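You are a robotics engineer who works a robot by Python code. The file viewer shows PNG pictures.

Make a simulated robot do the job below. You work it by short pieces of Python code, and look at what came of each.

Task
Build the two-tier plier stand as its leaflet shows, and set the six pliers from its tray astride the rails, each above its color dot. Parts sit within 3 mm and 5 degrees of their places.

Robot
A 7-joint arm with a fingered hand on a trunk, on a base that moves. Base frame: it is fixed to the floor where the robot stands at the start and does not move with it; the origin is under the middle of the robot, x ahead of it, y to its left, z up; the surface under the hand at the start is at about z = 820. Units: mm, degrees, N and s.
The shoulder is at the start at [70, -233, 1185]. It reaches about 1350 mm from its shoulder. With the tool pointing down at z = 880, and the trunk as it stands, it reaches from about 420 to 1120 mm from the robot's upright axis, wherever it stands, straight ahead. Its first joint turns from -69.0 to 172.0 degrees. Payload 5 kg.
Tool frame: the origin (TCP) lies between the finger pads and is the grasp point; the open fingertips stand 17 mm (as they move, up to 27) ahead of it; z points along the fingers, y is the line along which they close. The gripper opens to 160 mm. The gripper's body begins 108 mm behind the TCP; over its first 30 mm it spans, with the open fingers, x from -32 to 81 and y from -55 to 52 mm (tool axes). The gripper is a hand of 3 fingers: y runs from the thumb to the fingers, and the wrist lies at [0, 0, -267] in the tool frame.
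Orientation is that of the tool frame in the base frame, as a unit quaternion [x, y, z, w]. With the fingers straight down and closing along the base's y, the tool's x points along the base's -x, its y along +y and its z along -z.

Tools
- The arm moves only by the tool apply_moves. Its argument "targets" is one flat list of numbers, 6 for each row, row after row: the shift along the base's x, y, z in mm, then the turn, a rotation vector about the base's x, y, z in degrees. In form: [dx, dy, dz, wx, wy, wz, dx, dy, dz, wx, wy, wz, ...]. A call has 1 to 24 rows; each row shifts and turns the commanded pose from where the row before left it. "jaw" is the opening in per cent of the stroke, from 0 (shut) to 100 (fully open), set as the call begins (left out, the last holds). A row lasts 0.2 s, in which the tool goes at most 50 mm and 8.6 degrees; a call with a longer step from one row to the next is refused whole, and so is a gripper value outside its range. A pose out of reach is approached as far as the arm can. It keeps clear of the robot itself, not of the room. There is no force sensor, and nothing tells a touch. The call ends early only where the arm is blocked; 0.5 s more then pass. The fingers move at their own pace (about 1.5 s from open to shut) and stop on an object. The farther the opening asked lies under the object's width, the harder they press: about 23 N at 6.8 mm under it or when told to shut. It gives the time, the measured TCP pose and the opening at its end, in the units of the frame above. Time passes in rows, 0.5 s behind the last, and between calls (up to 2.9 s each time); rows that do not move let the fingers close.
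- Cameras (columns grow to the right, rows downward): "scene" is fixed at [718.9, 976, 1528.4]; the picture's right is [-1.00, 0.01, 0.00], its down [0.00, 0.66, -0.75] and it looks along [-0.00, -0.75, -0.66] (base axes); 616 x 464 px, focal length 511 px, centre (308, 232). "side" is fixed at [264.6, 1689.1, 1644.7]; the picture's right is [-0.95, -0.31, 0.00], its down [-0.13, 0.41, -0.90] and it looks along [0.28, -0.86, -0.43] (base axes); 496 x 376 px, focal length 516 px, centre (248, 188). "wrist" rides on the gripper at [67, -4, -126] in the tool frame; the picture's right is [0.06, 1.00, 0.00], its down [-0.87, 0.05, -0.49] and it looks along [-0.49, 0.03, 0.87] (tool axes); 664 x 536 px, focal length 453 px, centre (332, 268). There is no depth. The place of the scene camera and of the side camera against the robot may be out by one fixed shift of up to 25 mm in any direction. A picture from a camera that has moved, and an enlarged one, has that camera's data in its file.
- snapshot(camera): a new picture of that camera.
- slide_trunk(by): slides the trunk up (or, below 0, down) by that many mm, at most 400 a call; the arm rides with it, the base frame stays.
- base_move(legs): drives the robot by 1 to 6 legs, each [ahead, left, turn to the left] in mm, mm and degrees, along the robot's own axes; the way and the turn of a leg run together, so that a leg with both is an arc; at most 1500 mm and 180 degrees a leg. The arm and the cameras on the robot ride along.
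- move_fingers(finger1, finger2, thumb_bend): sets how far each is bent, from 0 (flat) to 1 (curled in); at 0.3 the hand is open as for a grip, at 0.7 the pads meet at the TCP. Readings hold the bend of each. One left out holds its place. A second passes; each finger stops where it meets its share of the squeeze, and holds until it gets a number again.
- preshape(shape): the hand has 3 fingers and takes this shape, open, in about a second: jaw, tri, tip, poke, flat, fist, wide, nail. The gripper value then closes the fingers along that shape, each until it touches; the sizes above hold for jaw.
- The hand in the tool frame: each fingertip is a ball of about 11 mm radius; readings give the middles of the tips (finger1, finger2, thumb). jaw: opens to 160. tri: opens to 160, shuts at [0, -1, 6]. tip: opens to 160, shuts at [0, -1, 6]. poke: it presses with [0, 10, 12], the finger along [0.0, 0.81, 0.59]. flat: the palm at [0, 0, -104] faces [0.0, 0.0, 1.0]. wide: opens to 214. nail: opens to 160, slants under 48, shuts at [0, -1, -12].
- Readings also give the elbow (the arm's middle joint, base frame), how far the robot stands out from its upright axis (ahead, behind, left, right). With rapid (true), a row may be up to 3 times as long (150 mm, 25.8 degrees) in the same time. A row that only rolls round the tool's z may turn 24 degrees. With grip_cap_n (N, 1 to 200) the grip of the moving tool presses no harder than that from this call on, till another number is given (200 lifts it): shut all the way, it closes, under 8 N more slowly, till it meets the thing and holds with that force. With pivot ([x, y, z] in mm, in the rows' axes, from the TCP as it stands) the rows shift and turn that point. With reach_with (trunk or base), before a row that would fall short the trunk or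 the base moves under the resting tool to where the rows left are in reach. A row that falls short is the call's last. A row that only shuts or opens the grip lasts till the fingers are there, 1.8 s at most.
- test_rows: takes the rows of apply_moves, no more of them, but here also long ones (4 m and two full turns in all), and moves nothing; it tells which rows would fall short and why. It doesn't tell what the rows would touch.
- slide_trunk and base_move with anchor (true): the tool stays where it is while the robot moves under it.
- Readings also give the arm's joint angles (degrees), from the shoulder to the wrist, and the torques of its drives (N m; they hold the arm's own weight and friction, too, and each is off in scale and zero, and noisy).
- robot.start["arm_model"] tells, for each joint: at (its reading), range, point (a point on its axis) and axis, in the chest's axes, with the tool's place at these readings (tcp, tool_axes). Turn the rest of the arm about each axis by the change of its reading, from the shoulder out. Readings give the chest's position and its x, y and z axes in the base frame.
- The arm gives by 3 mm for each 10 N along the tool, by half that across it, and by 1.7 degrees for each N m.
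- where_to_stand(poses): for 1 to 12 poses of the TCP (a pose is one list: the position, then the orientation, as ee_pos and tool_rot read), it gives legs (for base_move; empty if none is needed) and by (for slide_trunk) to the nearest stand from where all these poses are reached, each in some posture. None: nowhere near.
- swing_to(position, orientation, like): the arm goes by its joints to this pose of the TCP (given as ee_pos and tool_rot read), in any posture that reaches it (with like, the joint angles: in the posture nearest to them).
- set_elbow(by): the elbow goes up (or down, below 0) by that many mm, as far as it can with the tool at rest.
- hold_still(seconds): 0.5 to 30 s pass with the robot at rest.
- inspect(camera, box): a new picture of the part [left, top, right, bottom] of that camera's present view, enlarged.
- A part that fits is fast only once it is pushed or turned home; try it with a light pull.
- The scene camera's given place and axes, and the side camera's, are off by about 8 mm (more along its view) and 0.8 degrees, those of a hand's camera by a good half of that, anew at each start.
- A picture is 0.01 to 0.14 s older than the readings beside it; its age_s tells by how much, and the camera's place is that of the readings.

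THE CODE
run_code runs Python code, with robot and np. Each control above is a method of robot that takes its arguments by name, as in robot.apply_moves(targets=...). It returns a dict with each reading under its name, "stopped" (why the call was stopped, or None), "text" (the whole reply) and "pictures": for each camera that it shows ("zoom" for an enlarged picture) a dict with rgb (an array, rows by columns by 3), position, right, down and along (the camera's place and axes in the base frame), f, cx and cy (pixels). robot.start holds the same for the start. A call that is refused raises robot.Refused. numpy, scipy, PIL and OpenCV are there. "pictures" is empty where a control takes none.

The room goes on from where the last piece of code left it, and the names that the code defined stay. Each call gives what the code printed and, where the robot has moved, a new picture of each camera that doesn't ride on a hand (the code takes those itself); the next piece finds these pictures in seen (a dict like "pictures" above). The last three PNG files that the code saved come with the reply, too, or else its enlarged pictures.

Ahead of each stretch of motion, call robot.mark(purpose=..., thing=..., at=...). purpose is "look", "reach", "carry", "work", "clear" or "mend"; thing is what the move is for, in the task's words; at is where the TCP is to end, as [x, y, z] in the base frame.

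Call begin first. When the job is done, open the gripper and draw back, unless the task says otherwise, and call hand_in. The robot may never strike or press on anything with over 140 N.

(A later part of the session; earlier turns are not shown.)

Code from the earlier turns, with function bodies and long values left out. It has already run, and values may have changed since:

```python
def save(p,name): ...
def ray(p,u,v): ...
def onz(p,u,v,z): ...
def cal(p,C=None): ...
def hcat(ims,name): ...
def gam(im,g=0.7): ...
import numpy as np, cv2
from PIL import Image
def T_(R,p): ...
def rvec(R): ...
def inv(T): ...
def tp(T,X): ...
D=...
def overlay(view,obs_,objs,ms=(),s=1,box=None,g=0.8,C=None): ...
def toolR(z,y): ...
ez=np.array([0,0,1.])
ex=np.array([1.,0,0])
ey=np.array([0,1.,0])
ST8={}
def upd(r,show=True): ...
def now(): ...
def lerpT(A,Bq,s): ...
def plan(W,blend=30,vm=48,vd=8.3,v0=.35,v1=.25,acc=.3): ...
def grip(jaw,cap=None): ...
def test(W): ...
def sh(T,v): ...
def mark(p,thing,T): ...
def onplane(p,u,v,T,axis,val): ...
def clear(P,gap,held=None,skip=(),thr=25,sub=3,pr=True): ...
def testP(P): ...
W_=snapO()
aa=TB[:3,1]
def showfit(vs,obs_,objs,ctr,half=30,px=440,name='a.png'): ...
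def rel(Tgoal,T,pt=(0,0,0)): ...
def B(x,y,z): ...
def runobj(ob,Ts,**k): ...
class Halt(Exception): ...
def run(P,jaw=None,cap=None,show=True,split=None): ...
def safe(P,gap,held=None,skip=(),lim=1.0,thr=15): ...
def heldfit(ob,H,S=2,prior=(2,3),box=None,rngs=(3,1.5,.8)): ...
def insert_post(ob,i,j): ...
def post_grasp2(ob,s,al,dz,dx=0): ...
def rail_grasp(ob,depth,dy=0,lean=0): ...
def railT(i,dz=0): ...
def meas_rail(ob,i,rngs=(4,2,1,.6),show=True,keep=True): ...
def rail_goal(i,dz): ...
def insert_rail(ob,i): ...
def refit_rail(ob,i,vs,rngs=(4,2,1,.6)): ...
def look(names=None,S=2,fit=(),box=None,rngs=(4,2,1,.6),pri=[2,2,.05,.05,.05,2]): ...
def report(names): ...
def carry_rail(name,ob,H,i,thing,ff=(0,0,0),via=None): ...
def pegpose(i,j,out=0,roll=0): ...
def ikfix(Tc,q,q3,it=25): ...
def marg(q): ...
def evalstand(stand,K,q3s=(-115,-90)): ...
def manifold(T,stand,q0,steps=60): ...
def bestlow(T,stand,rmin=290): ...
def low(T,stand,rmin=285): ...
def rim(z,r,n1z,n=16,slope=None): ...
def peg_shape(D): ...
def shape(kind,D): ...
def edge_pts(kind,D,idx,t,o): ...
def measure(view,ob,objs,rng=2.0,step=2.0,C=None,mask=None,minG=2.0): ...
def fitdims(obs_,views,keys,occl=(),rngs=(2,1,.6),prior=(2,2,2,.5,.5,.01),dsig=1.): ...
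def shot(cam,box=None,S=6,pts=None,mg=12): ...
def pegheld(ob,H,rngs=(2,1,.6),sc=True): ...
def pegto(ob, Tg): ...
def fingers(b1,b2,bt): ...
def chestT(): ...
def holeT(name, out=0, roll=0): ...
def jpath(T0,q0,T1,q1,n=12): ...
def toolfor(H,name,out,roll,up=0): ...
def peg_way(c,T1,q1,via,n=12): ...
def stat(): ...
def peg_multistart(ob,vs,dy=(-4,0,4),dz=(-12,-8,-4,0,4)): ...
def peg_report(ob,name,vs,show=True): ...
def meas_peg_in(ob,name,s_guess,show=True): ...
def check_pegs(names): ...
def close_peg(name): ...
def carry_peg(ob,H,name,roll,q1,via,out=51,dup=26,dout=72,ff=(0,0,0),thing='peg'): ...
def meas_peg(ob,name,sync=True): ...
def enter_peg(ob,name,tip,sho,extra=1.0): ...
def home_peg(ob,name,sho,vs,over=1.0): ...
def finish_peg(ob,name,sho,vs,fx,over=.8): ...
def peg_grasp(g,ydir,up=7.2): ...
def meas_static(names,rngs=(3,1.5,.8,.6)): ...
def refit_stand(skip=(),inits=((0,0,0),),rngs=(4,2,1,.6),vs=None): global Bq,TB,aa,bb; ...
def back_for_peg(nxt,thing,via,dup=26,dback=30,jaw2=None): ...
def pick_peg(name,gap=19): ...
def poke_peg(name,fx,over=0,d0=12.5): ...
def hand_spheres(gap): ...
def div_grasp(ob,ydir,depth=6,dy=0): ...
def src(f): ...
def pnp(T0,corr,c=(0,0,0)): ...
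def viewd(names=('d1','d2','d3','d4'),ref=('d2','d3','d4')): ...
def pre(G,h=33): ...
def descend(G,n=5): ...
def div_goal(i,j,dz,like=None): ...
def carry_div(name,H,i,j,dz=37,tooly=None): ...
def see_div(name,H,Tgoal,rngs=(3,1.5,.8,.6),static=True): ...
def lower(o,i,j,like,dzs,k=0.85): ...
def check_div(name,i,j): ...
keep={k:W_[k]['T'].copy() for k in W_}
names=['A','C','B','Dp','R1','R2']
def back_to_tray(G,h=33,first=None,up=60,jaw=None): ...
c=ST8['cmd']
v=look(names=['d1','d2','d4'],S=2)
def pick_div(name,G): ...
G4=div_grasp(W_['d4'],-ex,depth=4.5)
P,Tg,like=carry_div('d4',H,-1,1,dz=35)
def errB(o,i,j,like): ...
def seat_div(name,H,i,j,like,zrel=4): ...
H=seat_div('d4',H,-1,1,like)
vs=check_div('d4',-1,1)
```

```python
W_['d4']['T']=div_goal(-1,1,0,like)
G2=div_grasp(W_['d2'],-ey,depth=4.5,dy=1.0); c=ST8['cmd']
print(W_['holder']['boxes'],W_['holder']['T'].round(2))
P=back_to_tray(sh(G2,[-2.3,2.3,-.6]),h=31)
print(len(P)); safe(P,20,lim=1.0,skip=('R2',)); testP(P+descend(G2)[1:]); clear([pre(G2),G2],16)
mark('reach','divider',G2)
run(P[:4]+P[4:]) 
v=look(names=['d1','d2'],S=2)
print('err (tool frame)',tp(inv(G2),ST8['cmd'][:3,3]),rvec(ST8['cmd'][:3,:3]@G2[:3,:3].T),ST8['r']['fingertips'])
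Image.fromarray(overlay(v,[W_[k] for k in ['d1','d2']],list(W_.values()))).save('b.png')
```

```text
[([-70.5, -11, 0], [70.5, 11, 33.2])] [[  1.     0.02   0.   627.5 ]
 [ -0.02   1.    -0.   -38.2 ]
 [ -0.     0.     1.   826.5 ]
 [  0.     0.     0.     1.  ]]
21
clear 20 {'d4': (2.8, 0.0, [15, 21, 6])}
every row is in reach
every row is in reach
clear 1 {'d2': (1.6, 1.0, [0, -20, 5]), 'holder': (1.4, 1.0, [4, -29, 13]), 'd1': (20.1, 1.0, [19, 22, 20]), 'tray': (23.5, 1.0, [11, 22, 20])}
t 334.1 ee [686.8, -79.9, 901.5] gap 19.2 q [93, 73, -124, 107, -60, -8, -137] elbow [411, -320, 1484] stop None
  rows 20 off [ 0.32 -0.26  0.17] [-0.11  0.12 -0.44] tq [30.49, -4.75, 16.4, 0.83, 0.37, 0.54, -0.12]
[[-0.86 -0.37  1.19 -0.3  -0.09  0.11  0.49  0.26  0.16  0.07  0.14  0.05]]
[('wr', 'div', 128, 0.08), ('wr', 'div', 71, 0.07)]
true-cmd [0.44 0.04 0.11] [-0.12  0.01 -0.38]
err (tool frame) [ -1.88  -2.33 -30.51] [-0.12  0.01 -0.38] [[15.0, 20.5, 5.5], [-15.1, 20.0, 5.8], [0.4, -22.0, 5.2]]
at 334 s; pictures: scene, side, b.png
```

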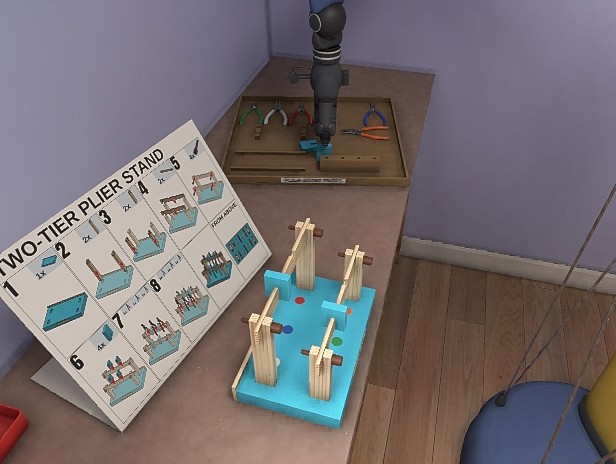

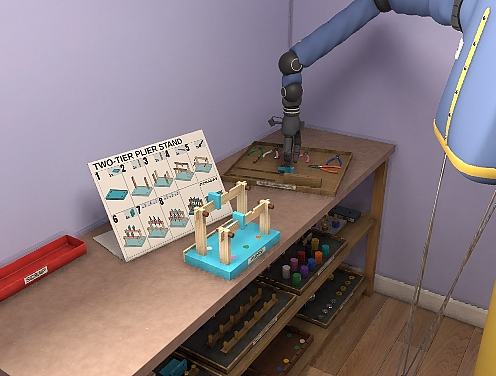

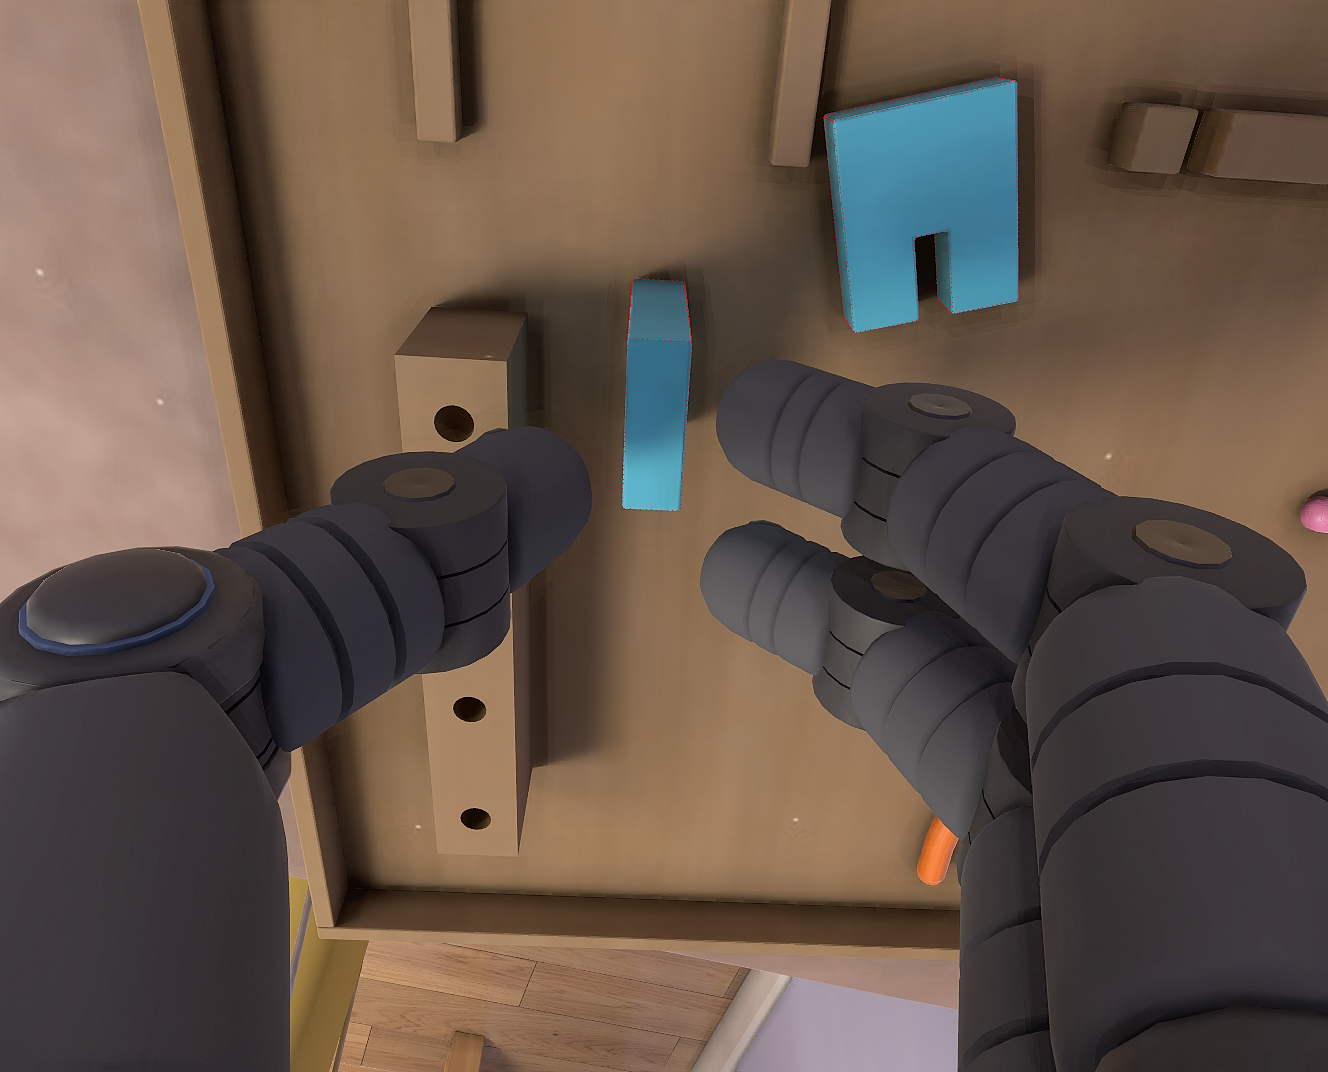

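```python
pv=cal(v); print(onz(pv,507,360,859.7),onz(pv,518,855,859.7),tp(W_['holder']['T'],[70.5,-11,33.2]))
assert abs(onz(pv,507,360,859.7)[1]-tp(W_['holder']['T'],[70.5,-11,33.2])[1])<1
run([ST8['cmd'],pre(sh(G2,[0,.6,0]),27),pre(sh(G2,[0,.6,0]),21),pre(sh(G2,[0,.5,0]),18)],jaw=10)
v=look(names=['d1','d2'],S=2); print('err',tp(inv(G2),ST8['cmd'][:3,3]),ST8['r']['fingertips'])
assert np.abs(tp(inv(G2),ST8['cmd'][:3,3])[:2]).max()<1.6
H=pick_div('d2',G2); print(H.round(2))
ff=np.array([-2.2,2.2,0])
P,Tg,like=carry_div('d2',H,-1,-1,dz=35); run(P)
H,vs=see_div('d2',H,div_goal(-1,-1,0,like)); print(ST8['r']['fingertips'],H[:3,3])
```

```text
[698.07 -50.86 859.7 ] [556.82 -47.63 859.7 ] [697.73 -50.8  859.7 ]
t 335.1 ee [688.4, -81.5, 890.4] gap 16.4 q [91, 72, -124, 106, -59, -8, -138] elbow [414, -318, 1479] stop None
  rows 3 off [-0.38 -0.06  1.47] [0.   0.   0.02] tq [30.55, -2.98, 15.87, 0.53, 0.36, 0.4, -0.28]
[[-0.22  0.77  0.41 -0.19 -0.08  0.02  0.43  0.24  0.15  0.07  0.13  0.05]]
[('wr', 'div', 131, 0.08), ('wr', 'div', 68, 0.06)]
true-cmd [-0.22 -0.45  0.24] [-0.06  0.02  0.1 ]
err [ -0.22  -0.04 -18.24] [[15.3, 18.3, 6.1], [-14.6, 18.6, 7.0], [0.1, -19.9, 5.0]]
t 336.3 ee [688.2, -82.9, 870.2] gap 16.6 q [90, 71, -124, 105, -57, -9, -139] elbow [424, -313, 1472] stop None
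  rows 5 off [-0.58 -0.96 -0.73] [0.   0.   0.02] tq [29.82, 0.2, 13.32, 0.41, 0.09, 0.6, -0.29]
t 337.3 ee [688.2, -83.0, 870.4] gap 9.5 q [90, 71, -124, 105, -57, -9, -139] elbow [423, -313, 1471] stop None
  tips [[14.4, 15.0, 5.6], [-15.6, 14.4, 5.5], [0.5, -14.9, 3.9]] [0.68, 0.69, 0.68]
fit [ 0.08 -0.68  1.45  0.88  1.02 -0.64] sd [0.15 0.04 0.3  0.1  0.21 0.16] [('wrist', 48, 0.12)]
in hand: moved [ 0.08  0.68 -1.45] turned [ 0.87 -1.03  0.64]
[[ 1.    0.   -0.   -0.15]
 [-0.   -1.   -0.   -1.32]
 [-0.    0.   -1.   43.74]
 [ 0.    0.    0.    1.  ]]
clear 16 {'held-R2': (9.3, 16.0)}
every row is in reach
t 341.3 ee [667.1, 454.1, 1007.1] gap 9.6 q [94, 24, -113, 112, -69, -4, -68] elbow [681, 60, 1530] stop None
  rows 18 off [-0.23  1.21 -1.41] [ 0.09 -0.14  0.28] tq [48.72, -1.56, 16.56, -1.91, 0.28, 0.28, -0.42]
[[ 0.94 -0.18  0.27 -0.24 -0.01  0.02  0.04  0.07  0.03  0.02  0.01  0.01]]
[('wr', 'div', 23, 0.05), ('wr', 'div', 103, 0.19), ('wr', 'base', 106, 0.11), ('wr', 'tall', 42, 0.18), ('wr', 'short', 96, 0.12), ('wr', 'short', 83, 0.23), ('wr', 'rail', 125, 0.08), ('wr', 'peg', 25, 0.06), ('wr', 'peg', 33, 0.12), ('wr', 'peg', 19, 0.1)]
wrist only: from its place (back,left,up): [-0.13  0.85 35.23] turn [ 0.95  0.12 -0.3 ]
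in hand: moved [ 0.25  0.49 -0.24] turned [ 1.94 -0.02  1.84] true-cmd [ 1.67 -1.13 -0.52]
all: from its place (back,left,up): [-0.38  1.26 34.74] turn [ 2.14 -0.24 -1.64]
[[14.4, 15.0, 5.6], [-15.6, 14.4, 5.5], [0.5, -14.9, 3.9]] [ 0.1  -1.57 43.49]
at 341 s; pictures: scene, side, c.png, a.png
```

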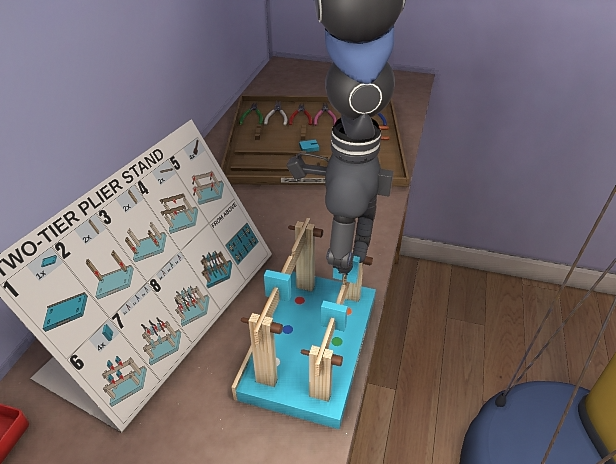

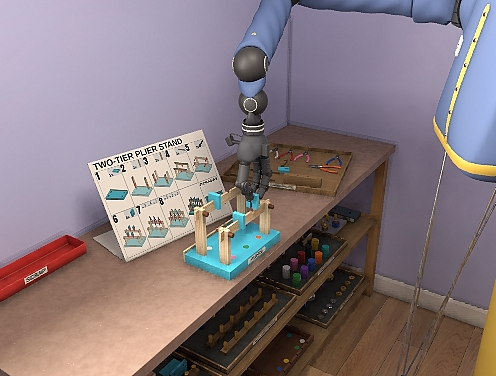

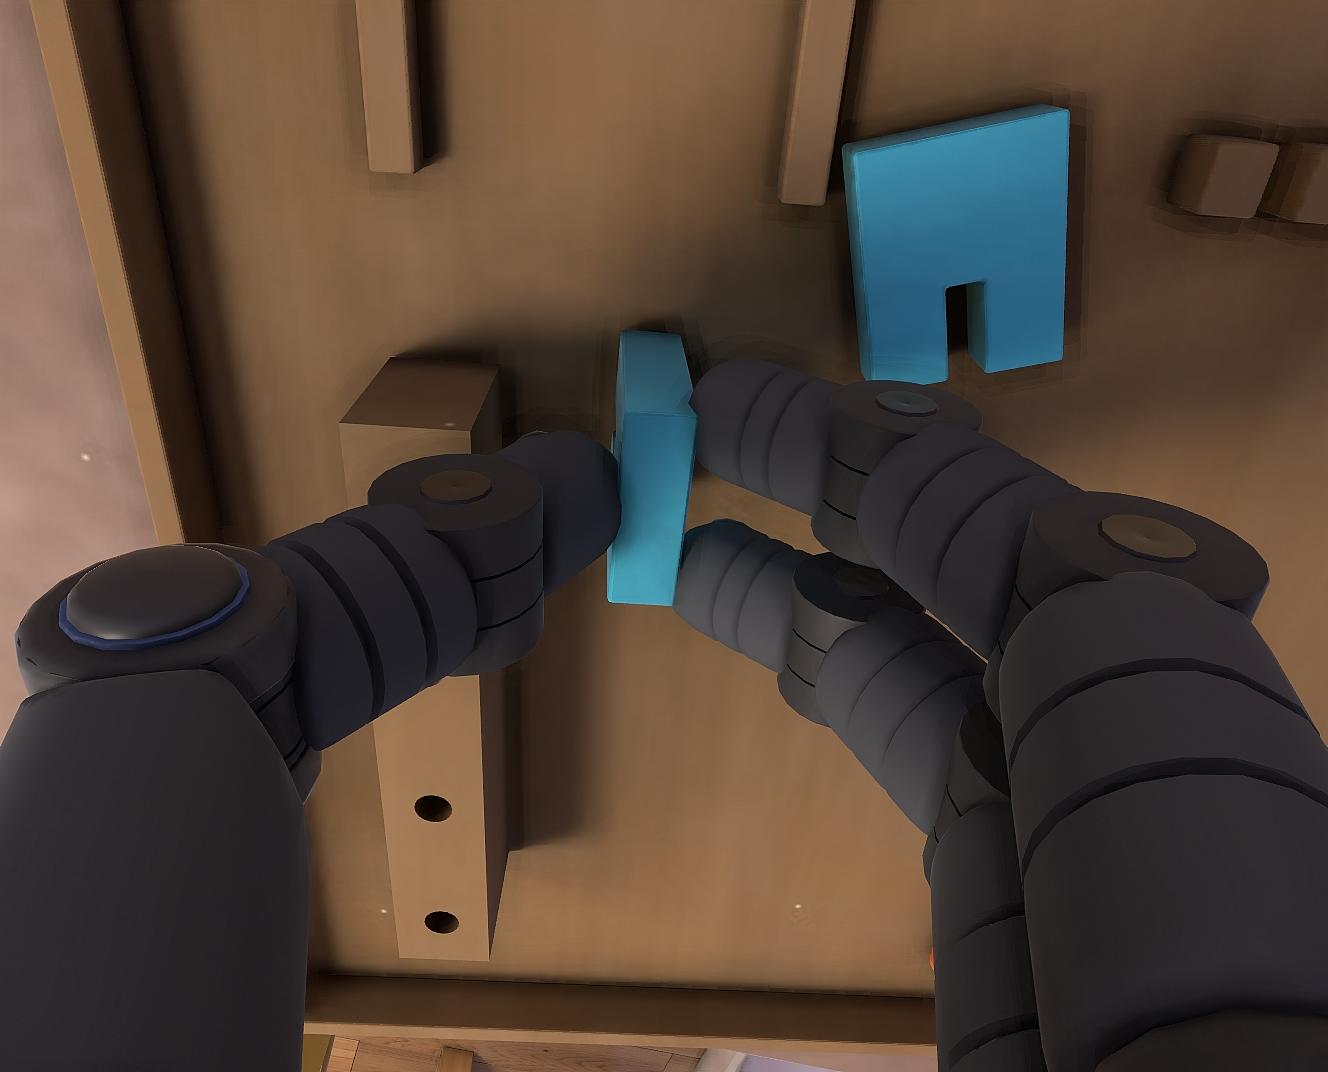

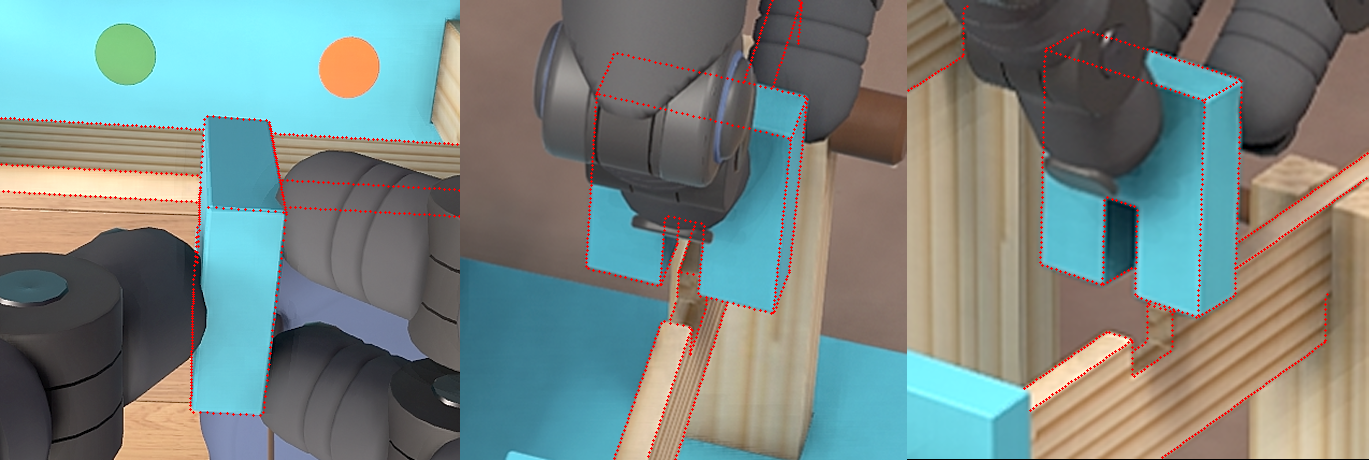

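```python
H=seat_div('d2',H,-1,-1,like,zrel=4.5)
mark('clear','divider',sh(ST8['cmd'],[0,0,60]))
grip(14); W_['d2']['T']=div_goal(-1,-1,.5,like); vs=check_div('d2',-1,-1)
```

```text
t 342.3 ee [668.6, 453.1, 1000.6] gap 9.6 q [94, 23, -114, 110, -70, -3, -69] elbow [683, 76, 1528] stop None
  rows 3 off [ 0.64  0.07 -0.69] [-0.12 -0.08 -0.1 ] tq [49.65, -1.59, 16.48, -1.01, -0.16, 0.35, -0.19]
[[ 0.6  -1.94 -1.59 -0.07  0.07 -0.07  0.04  0.07  0.03  0.02  0.01  0.01]]
[('wr', 'div', 20, 0.03), ('wr', 'div', 103, 0.18), ('wr', 'base', 108, 0.13), ('wr', 'tall', 44, 0.19), ('wr', 'short', 62, 0.13), ('wr', 'short', 74, 0.25), ('wr', 'rail', 114, 0.07), ('wr', 'peg', 25, 0.06), ('wr', 'peg', 15, 0.06), ('wr', 'peg', 19, 0.11)]
wrist only: from its place (back,left,up): [-0.19 -0.48 27.56] turn [-0.17  0.45 -0.36]
in hand: moved [-0.02  0.03  0.01] turned [ 0.26 -0.14  0.08] true-cmd [ 1.38 -1.53 -0.56]
all: from its place (back,left,up): [-0.4  -0.47 27.44] turn [ 0.21  0.33 -0.44]
t 343.7 ee [667.4, 453.7, 983.1] gap 9.6 q [93, 22, -114, 109, -70, -4, -70] elbow [684, 83, 1512] stop None
  rows 5 off [-0.79  0.17 -0.74] [-0.1  -0.24 -0.18] tq [50.86, -2.64, 16.75, -1.33, -0.12, 0.71, -0.52]
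[[ 1.23  0.84  1.03 -0.23  0.13 -0.05  0.03  0.07  0.03  0.02  0.01  0.01]]
[('wr', 'div', 18, 0.03), ('wr', 'div', 92, 0.22), ('wr', 'base', 109, 0.11), ('wr', 'tall', 44, 0.18), ('wr', 'short', 39, 0.12), ('wr', 'short', 72, 0.2), ('wr', 'rail', 86, 0.07), ('wr', 'peg', 25, 0.08), ('wr', 'peg', 9, 0.1), ('wr', 'peg', 19, 0.12)]
wrist only: from its place (back,left,up): [ 0.32 -0.53 10.67] turn [-1.48 -0.01  1.91]
in hand: moved [0.04 0.07 0.1 ] turned [-0.07  0.06 -0.37] true-cmd [ 1.4  -1.21 -0.33]
all: from its place (back,left,up): [ 0.07 -0.04 10.12] turn [-0.28 -0.25  0.41]
t 344.5 ee [668.0, 453.1, 978.5] gap 9.6 q [92, 22, -114, 109, -69, -5, -70] elbow [683, 77, 1510] stop None
  rows 3 off [-0.27 -0.22  0.26] [ 0.02 -0.35 -0.12] tq [48.3, -3.05, 16.13, 0.12, 0.15, 0.18, -0.52]
[[ 1.39 -0.39  1.37 -0.23  0.12 -0.06  0.03  0.06  0.03  0.02  0.01  0.01]]
[('wr', 'div', 19, 0.05), ('wr', 'div', 86, 0.22), ('wr', 'base', 103, 0.13), ('wr', 'tall', 41, 0.19), ('wr', 'short', 37, 0.15), ('wr', 'short', 67, 0.21), ('wr', 'rail', 74, 0.13), ('wr', 'peg', 24, 0.1), ('wr', 'peg', 4, 0.33), ('wr', 'peg', 19, 0.15)]
wrist only: from its place (back,left,up): [ 0.75 -0.24  5.76] turn [-0.97  0.32  1.05]
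in hand: moved [-0.06 -0.11  0.06] turned [-0.08 -0.05  0.31] true-cmd [ 1.87 -1.36  0.28]
all: from its place (back,left,up): [0.45 0.2  5.05] turn [ 0.1   0.01 -0.4 ]
t 345.7 ee [667.9, 452.9, 978.6] gap 22.1 q [92, 22, -114, 109, -69, -5, -70] elbow [683, 77, 1510] stop None
  tips [[15.3, 21.0, 6.2], [-14.5, 21.3, 7.4], [0.2, -23.3, 4.7]] [0.65, 0.65, 0.64]
from its place (back,left,up): [0.3  0.24 0.49] turn [-0.5   0.11 -1.14]
at 346 s; pictures: scene, side, a.png, b.png
```

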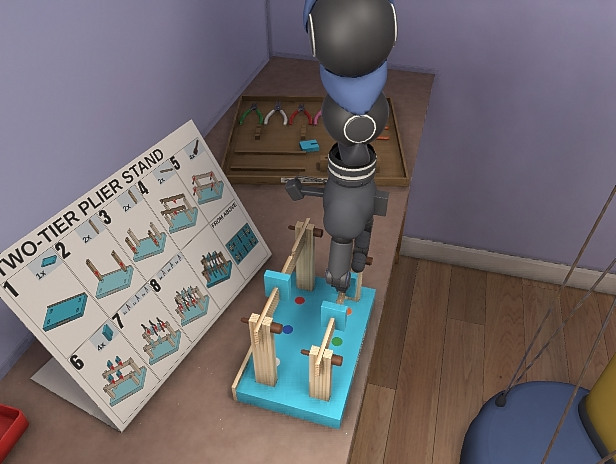

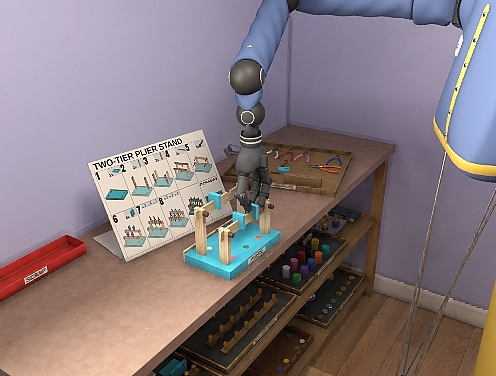

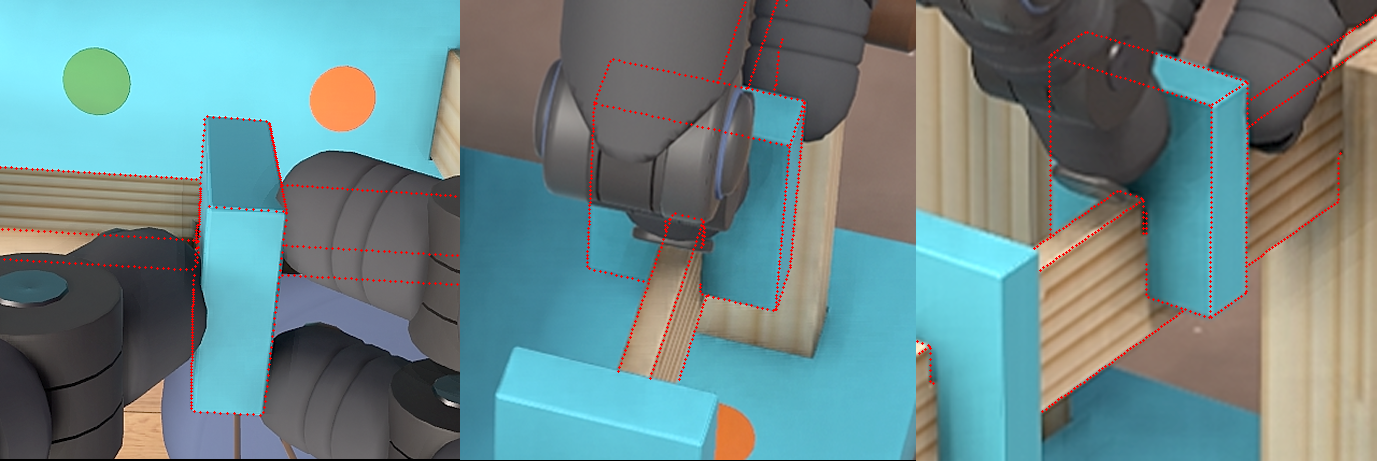

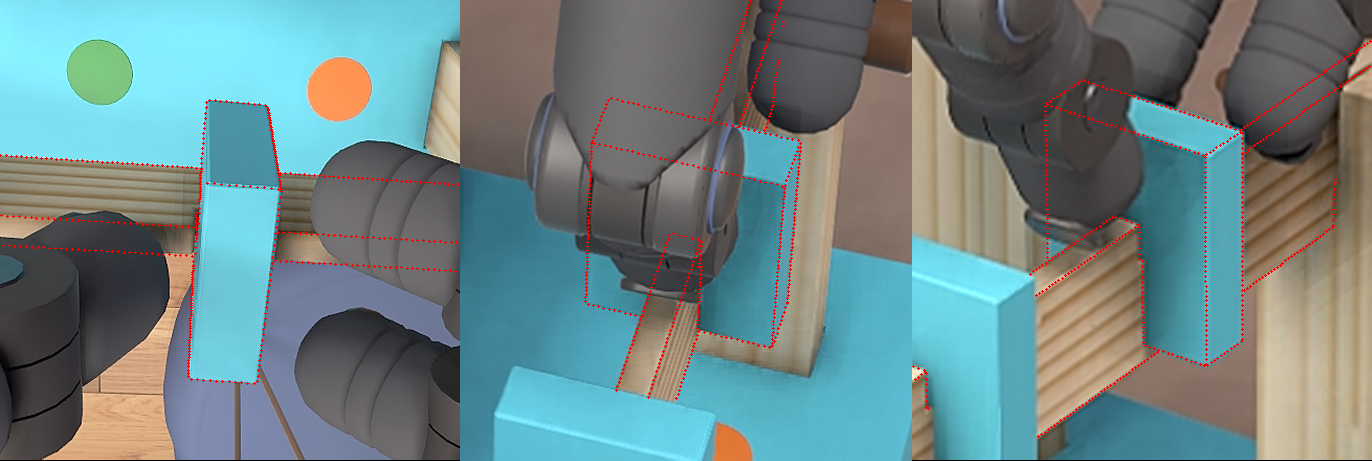

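```python
W_['d2']['T']=div_goal(-1,-1,0,like)
T1=W_['d1']['T']; xl=T1[:3,2].copy(); xl[2]=0; xl/=np.linalg.norm(xl)
R1_=toolR(-ez,np.cross(-ez,xl)); ctr=tp(T1,[0,0,D['dh']/2])
G1=T_(R1_,[ctr[0],ctr[1],826.5+8])
P=back_to_tray(G1,h=85); print(len(P)); safe(P,22,lim=1.0,skip=('R2',)); testP(P+descend(G1)[1:])
mark('mend','divider',G1)
run(P)
r=upd(robot.preshape(shape='nail')); print(r['fingertips'],r['bend'],r['finger_gap'],r['text'])
v=shot('wrist',S=2); save(v,'a.png')
```

```text
21
clear 20 {'d2': (4.0, 0.0, [15, 22, 6])}
every row is in reach
every row is in reach
t 350.2 ee [725.1, -135.7, 920.5] gap 22.3 q [94, 74, -124, 100, -60, -4, -159] elbow [406, -326, 1499] stop None
  rows 20 off [0.24 0.17 1.  ] [ 0.34  0.04 -0.23] tq [30.6, -4.28, 15.54, -1.27, 0.46, 0.47, -0.2]
t 351.1 ee [724.3, -135.0, 919.4] gap 159.0 q [94, 74, -124, 100, -60, -4, -159] elbow [406, -326, 1499] stop None
[[14.7, 88.0, 7.4], [-14.7, 87.1, 6.4], [0.1, -89.6, 6.2]] [0.31, 0.32, 0.32] 159.0 time: 351.1
ee_pos: [724.3, -135.0, 919.4]
tool_rot: [0.993, 0.118, 0.001, -0.003]
finger_gap: 159.0
shape: nail
bend: [0.31, 0.32, 0.32]
fingertips: [[14.7, 88.0, 7.4], [-14.7, 87.1, 6.4], [0.1, -89.6, 6.2]]
joint angles: [93.9, 73.8, -123.5, 99.7, -60.1, -3.9, -159.0]
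joint torques: [29.15, -6.08, 15.81, -2.2, 0.04, 0.55, -0.34]
elbow: [405.5, -326.0, 1498.6]
trunk travel left (down, up): [-894.0, 46.0]
robot x, y, heading: [18.6, 381.5, 10.1]
stands out: [695.0, 280.0, 280.0, 860.0]
chest position: [24.8, 373.1, 1504.7]
chest axes: [[0.9849, 0.173, -0.0031], [-0.173, 0.9849, 0.0062], [0.0041, -0.0056, 1.0]]
at 351 s; pictures: scene, side, a.png
```

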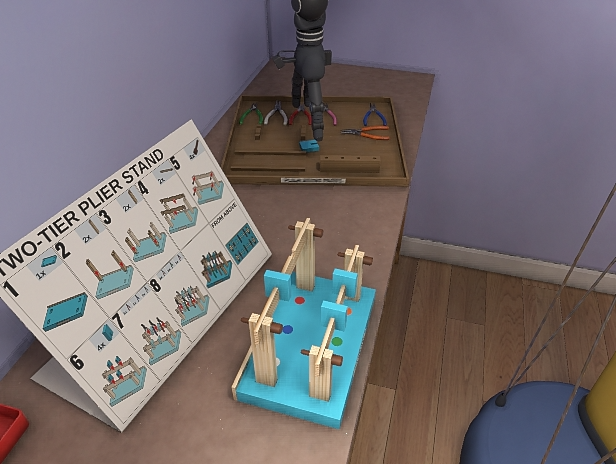

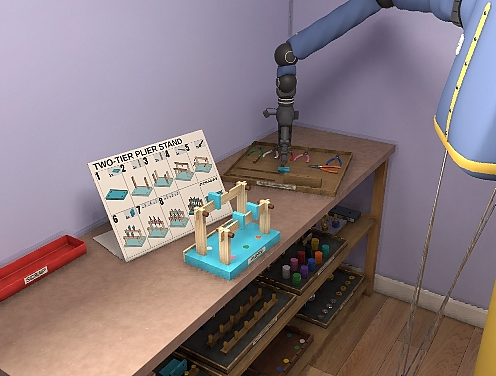

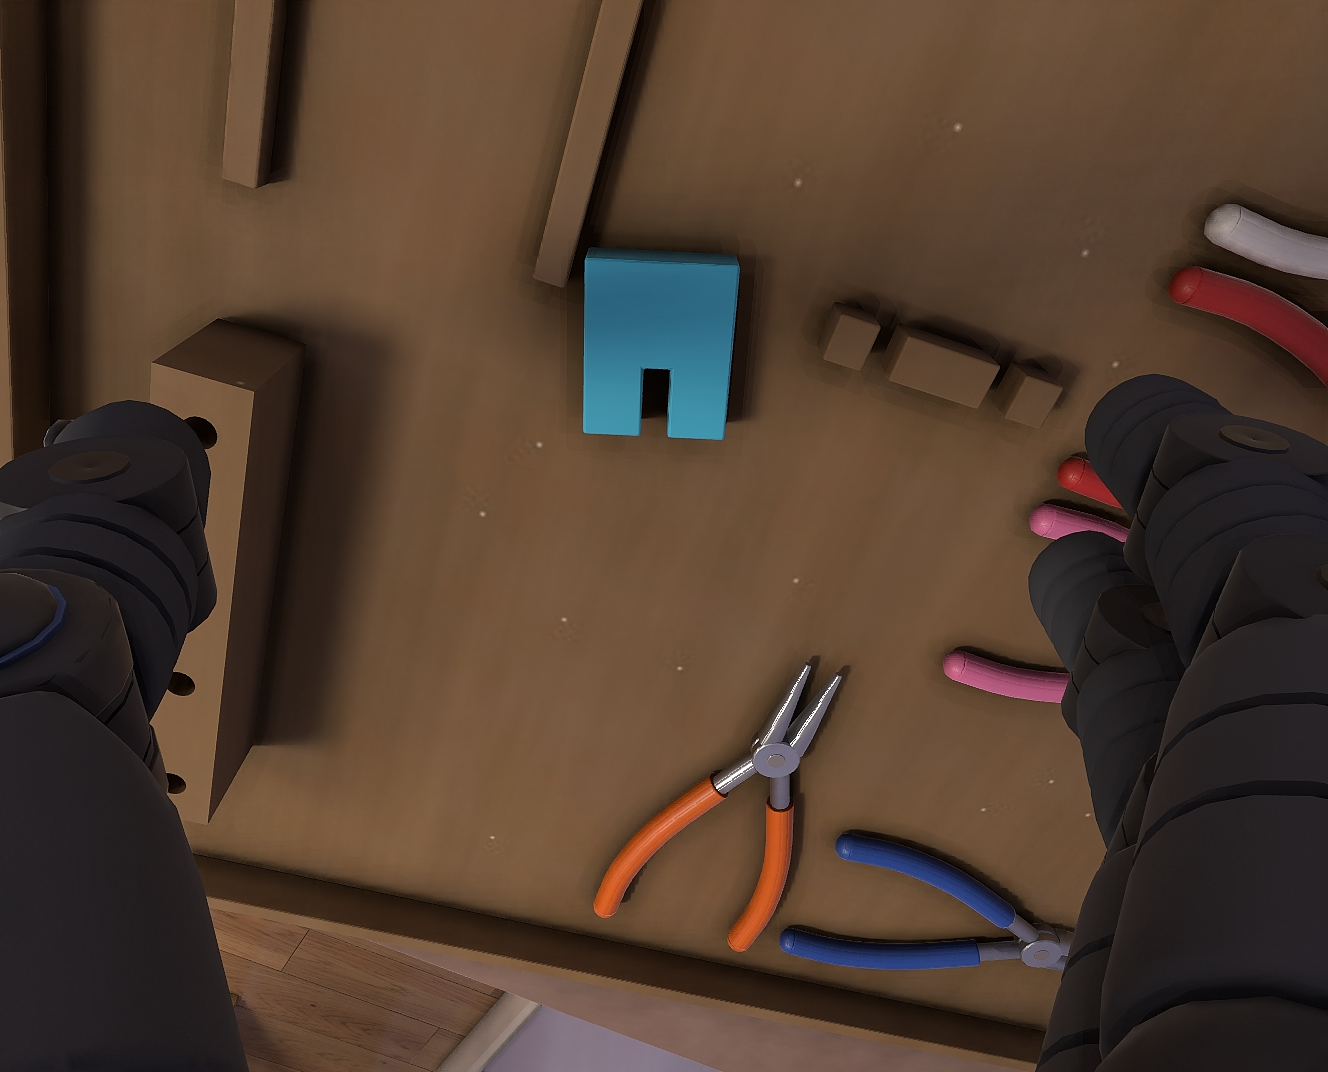

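```python
v=look(names=['d1'],S=2); VH=v
def shotw(box,S,like):
    u=shot('wrist',box,S=S); u['dp']=like['dp'].copy(); u['position']=like['position']; return u
VO=shotw([280,310,560,500],6,v); VK=shotw([250,100,560,240],4,v)
save(VO,'a.png'); Image.fromarray(gam(VK['rgb'])).save('b.png')
SK=shot('scene',pts=[[700,-100,826],[770,-240,850],[700,-240,826],[770,-100,850]]); Image.fromarray(gam(SK['rgb'])).save('c.png')
```

```text
[[-0.64 -0.02 -0.27  0.16 -0.01  0.09  0.72  0.68  0.36  0.18  0.19  0.09]]
[('wr', 'div', 105, 0.04)]
true-cmd [-1.18  0.38 -0.93] [ 0.59 -0.18 -0.22]
at 351 s; pictures: a.png, b.png, c.png
```

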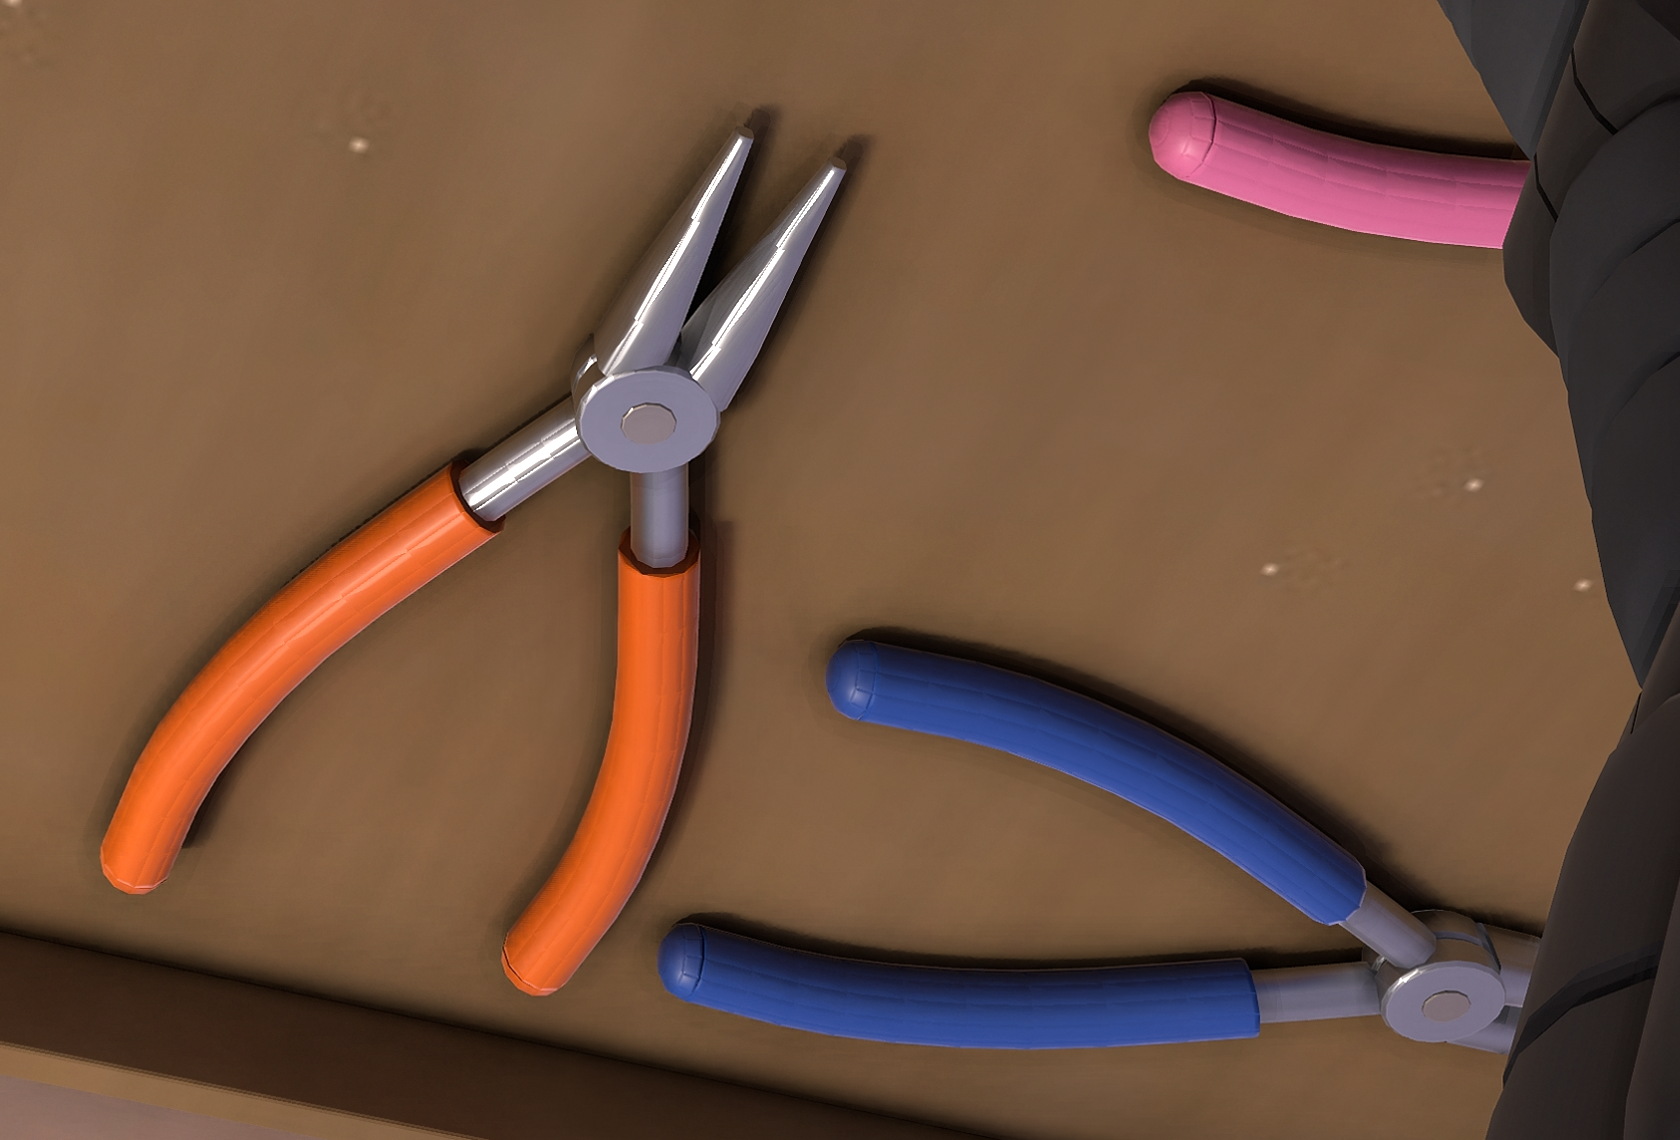

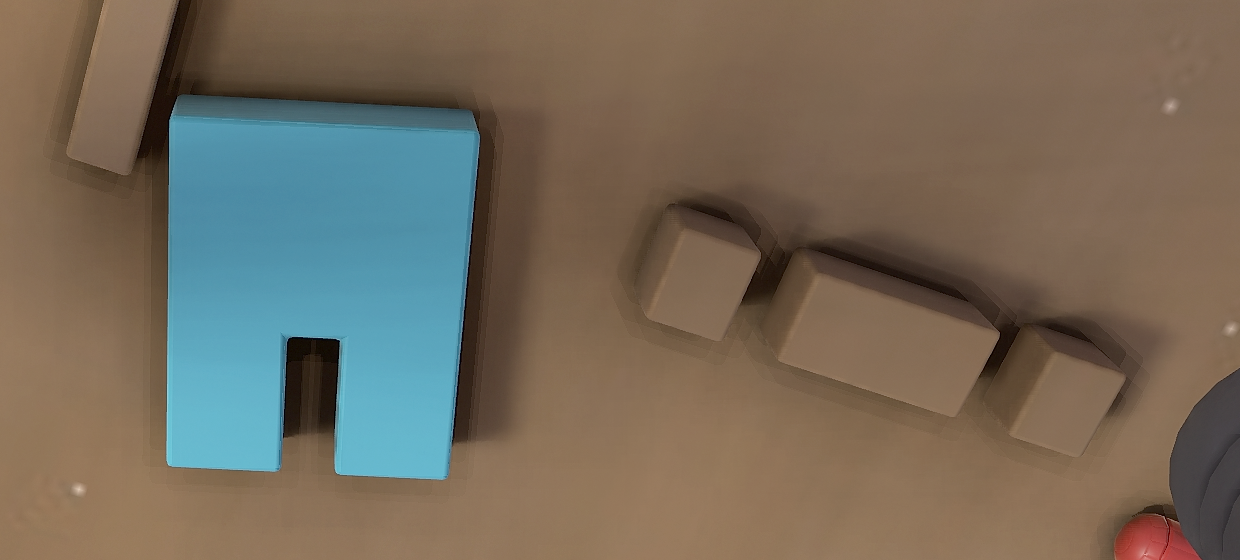

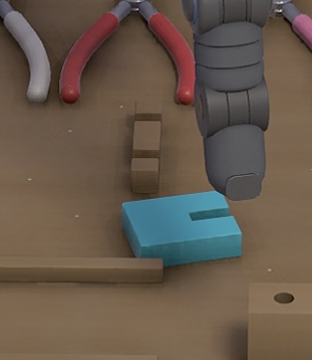

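```python
pk=cal(VK); b0=onz(pk,672,202,826.5)
o_,d_=ray(pk,686,233); s=np.linalg.lstsq(d_[:2,None],b0[:2]-o_[:2],rcond=None)[0][0]; t0=o_+s*d_; print(b0,t0)
hb=t0[2]; print([onz(pk,*u,hb).round(1) for u in [(686,233),(648,318),(722,340),(760,254),(1125,375),(1078,457)]])
print([onz(pk,*u,832.5).round(1) for u in [(68,153),(128,174)]])
c=ST8['cmd']
run([c]+[pre(G1,h) for h in (80,70,58,46,36,30,27)],jaw=28.5)
r=ST8['r']; print(r['fingertips'],r['bend'],r['finger_gap'])
v=look(names=['d1'],S=2); save(v,'a.png'); print('err',tp(inv(G1),ST8['cmd'][:3,3]))
pts=tp(ST8['cmd'],np.array([[x,y,z] for x in(-35,35) for y in(-75,75) for z in(-70,40)]))
s1=shot('scene',pts=pts,mg=4); s2=shot('side',pts=pts,mg=4); hcat([cv2.resize(gam(s1['rgb']),None,fx=1.5,fy=1.5),cv2.resize(gam(s2['rgb']),None,fx=2,fy=2)],'b.png')
```

```text
[ 746.84 -175.11  826.5 ] [ 746.45 -174.81  839.1 ]
[array([ 746.5, -174.8,  839.1]), array([ 735.5, -174.4,  839.1]), array([ 735.6, -184. ,  839.1]), array([ 746.7, -184.1,  839.1]), array([ 745.7, -232.9,  839.1]), array([ 734.3, -232.6,  839.1])]
[array([ 732.7, -102.8,  832.5]), array([ 732.4, -110.2,  832.5])]
t 353.0 ee [726.1, -134.8, 862.3] gap 53.7 q [86, 70, -123, 95, -54, -5, -160] elbow [428, -308, 1482] stop None
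  rows 7 off [1.24 1.07 0.8 ] [-0.1  -0.13  0.22] tq [32.72, 2.43, 15.24, 0.13, 0.37, 0.46, -0.2]
[[15.7, 34.1, -11.0], [-14.8, 33.5, -11.0], [-0.3, -40.1, -4.9]] [0.62, 0.62, 0.42] 53.7
[[-0.13  0.85  0.79  0.03 -0.15  0.1   0.51  0.51  0.32  0.18  0.18  0.08]]
[('wr', 'div', 101, 0.03)]
true-cmd [0.95 0.71 0.32] [-0.   -0.19  0.35]
err [  1.09  -0.46 -27.32]
at 353 s; pictures: scene, side, a.png, b.png
```

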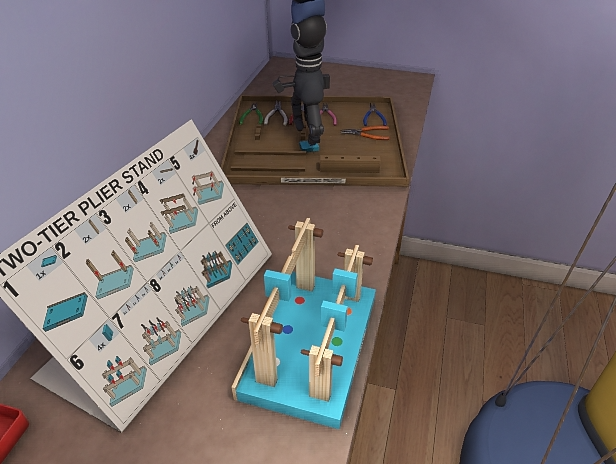

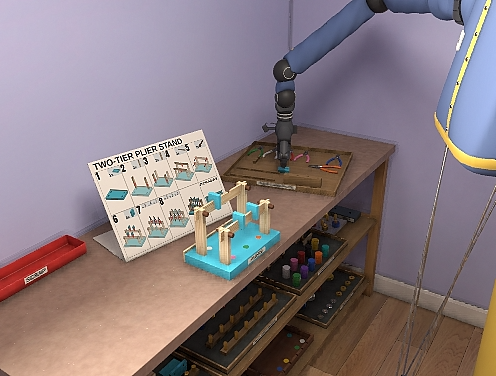

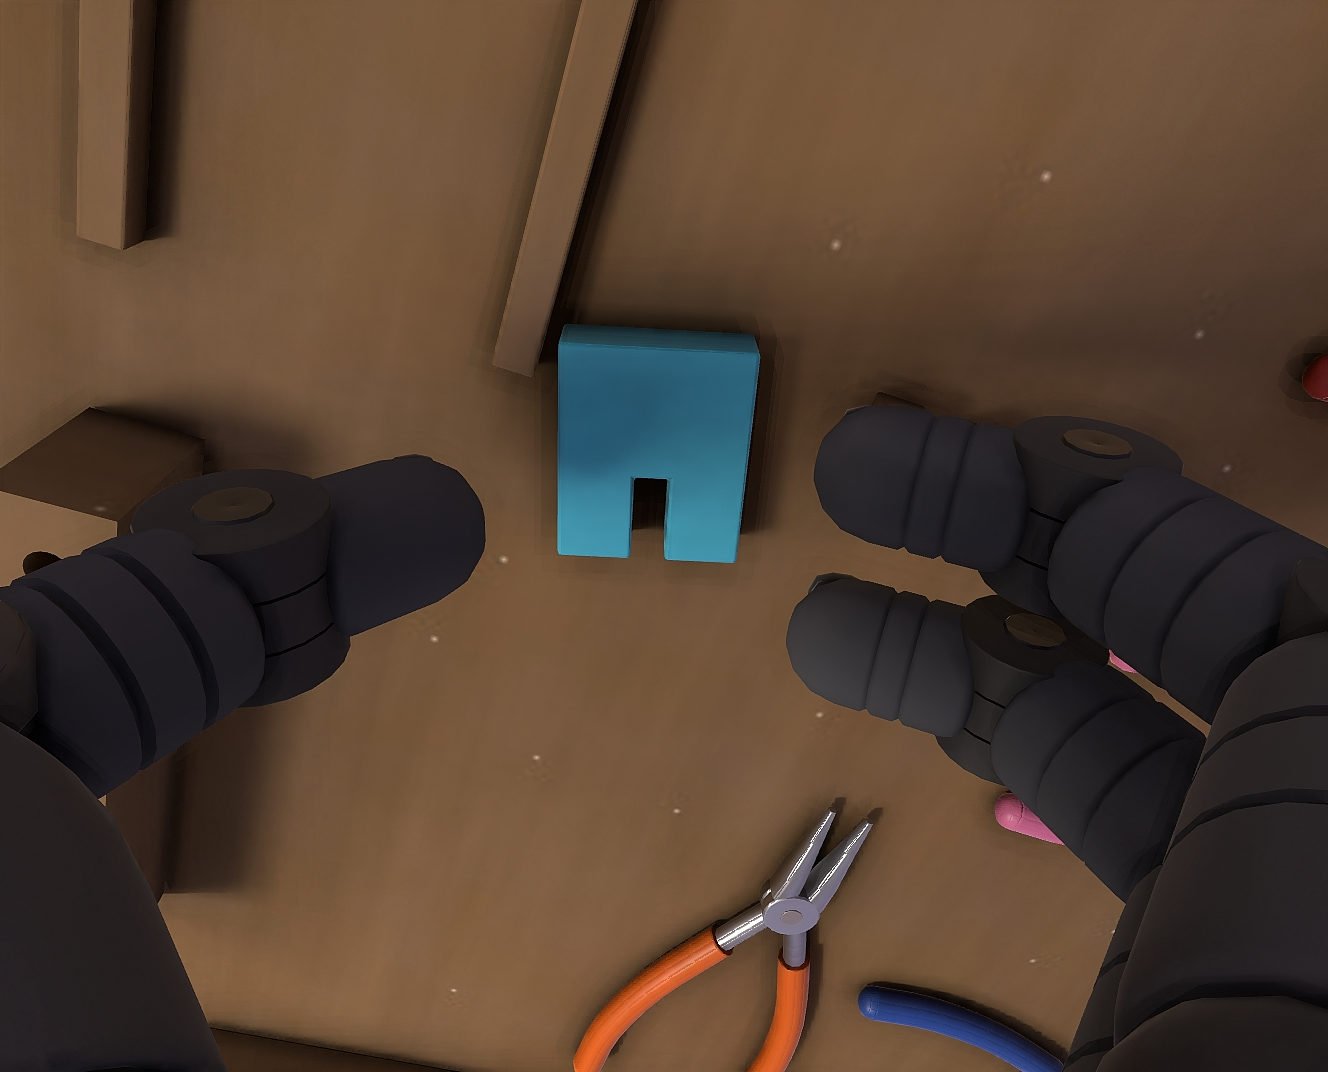

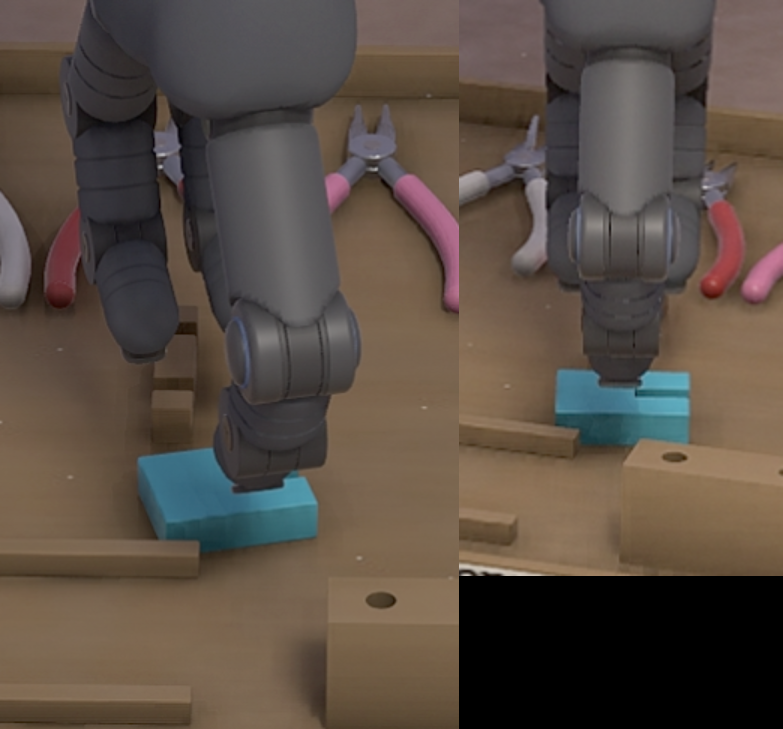

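```python
r=robot.snapshot(camera='wrist'); print({k:r[k] for k in r if k in('fingertips','bend','finger_gap','time')})
v=shot('wrist',S=2); v['dp']=np.zeros(6); pv=cal(v); Tt=v['Ttool']
for nm,u,x in [('f1 dip',(1097,442),15+12.8),('f2 dip',(1035,630),-15+12.8),('th dip',(232,504),12.8)]:
    print(nm,onplane(pv,*u,Tt,0,x).round(1))
save(v,'a.png')
for g in (10,21,46): print(g,hand_spheres(g)[0][18:60:7].round(1).tolist())
```

```text
{}
f1 dip [ 27.8  55.1 -26.3]
f2 dip [ -2.2  55.6 -25. ]
th dip [ 12.8 -55.2 -25.6]
10 [[-15.0, 16.0, 6.0, 11.0], [-15.0, 34.6, -14.0, 12.0], [-15.0, 49.2, -54.0, 13.5], [15.0, 16.0, 6.0, 11.0], [15.0, 34.6, -14.0, 12.0], [15.0, 49.2, -54.0, 13.5]]
21 [[-15.0, 21.5, 6.0, 11.0], [-15.0, 39.1, -14.0, 12.0], [-15.0, 52.5, -54.0, 13.5], [15.0, 21.5, 6.0, 11.0], [15.0, 39.1, -14.0, 12.0], [15.0, 52.5, -54.0, 13.5]]
46 [[-15.0, 34.0, 6.0, 11.0], [-15.0, 49.3, -14.0, 12.0], [-15.0, 60.0, -54.0, 13.5], [15.0, 34.0, 6.0, 11.0], [15.0, 49.3, -14.0, 12.0], [15.0, 60.0, -54.0, 13.5]]
at 353 s; pictures: a.png
```

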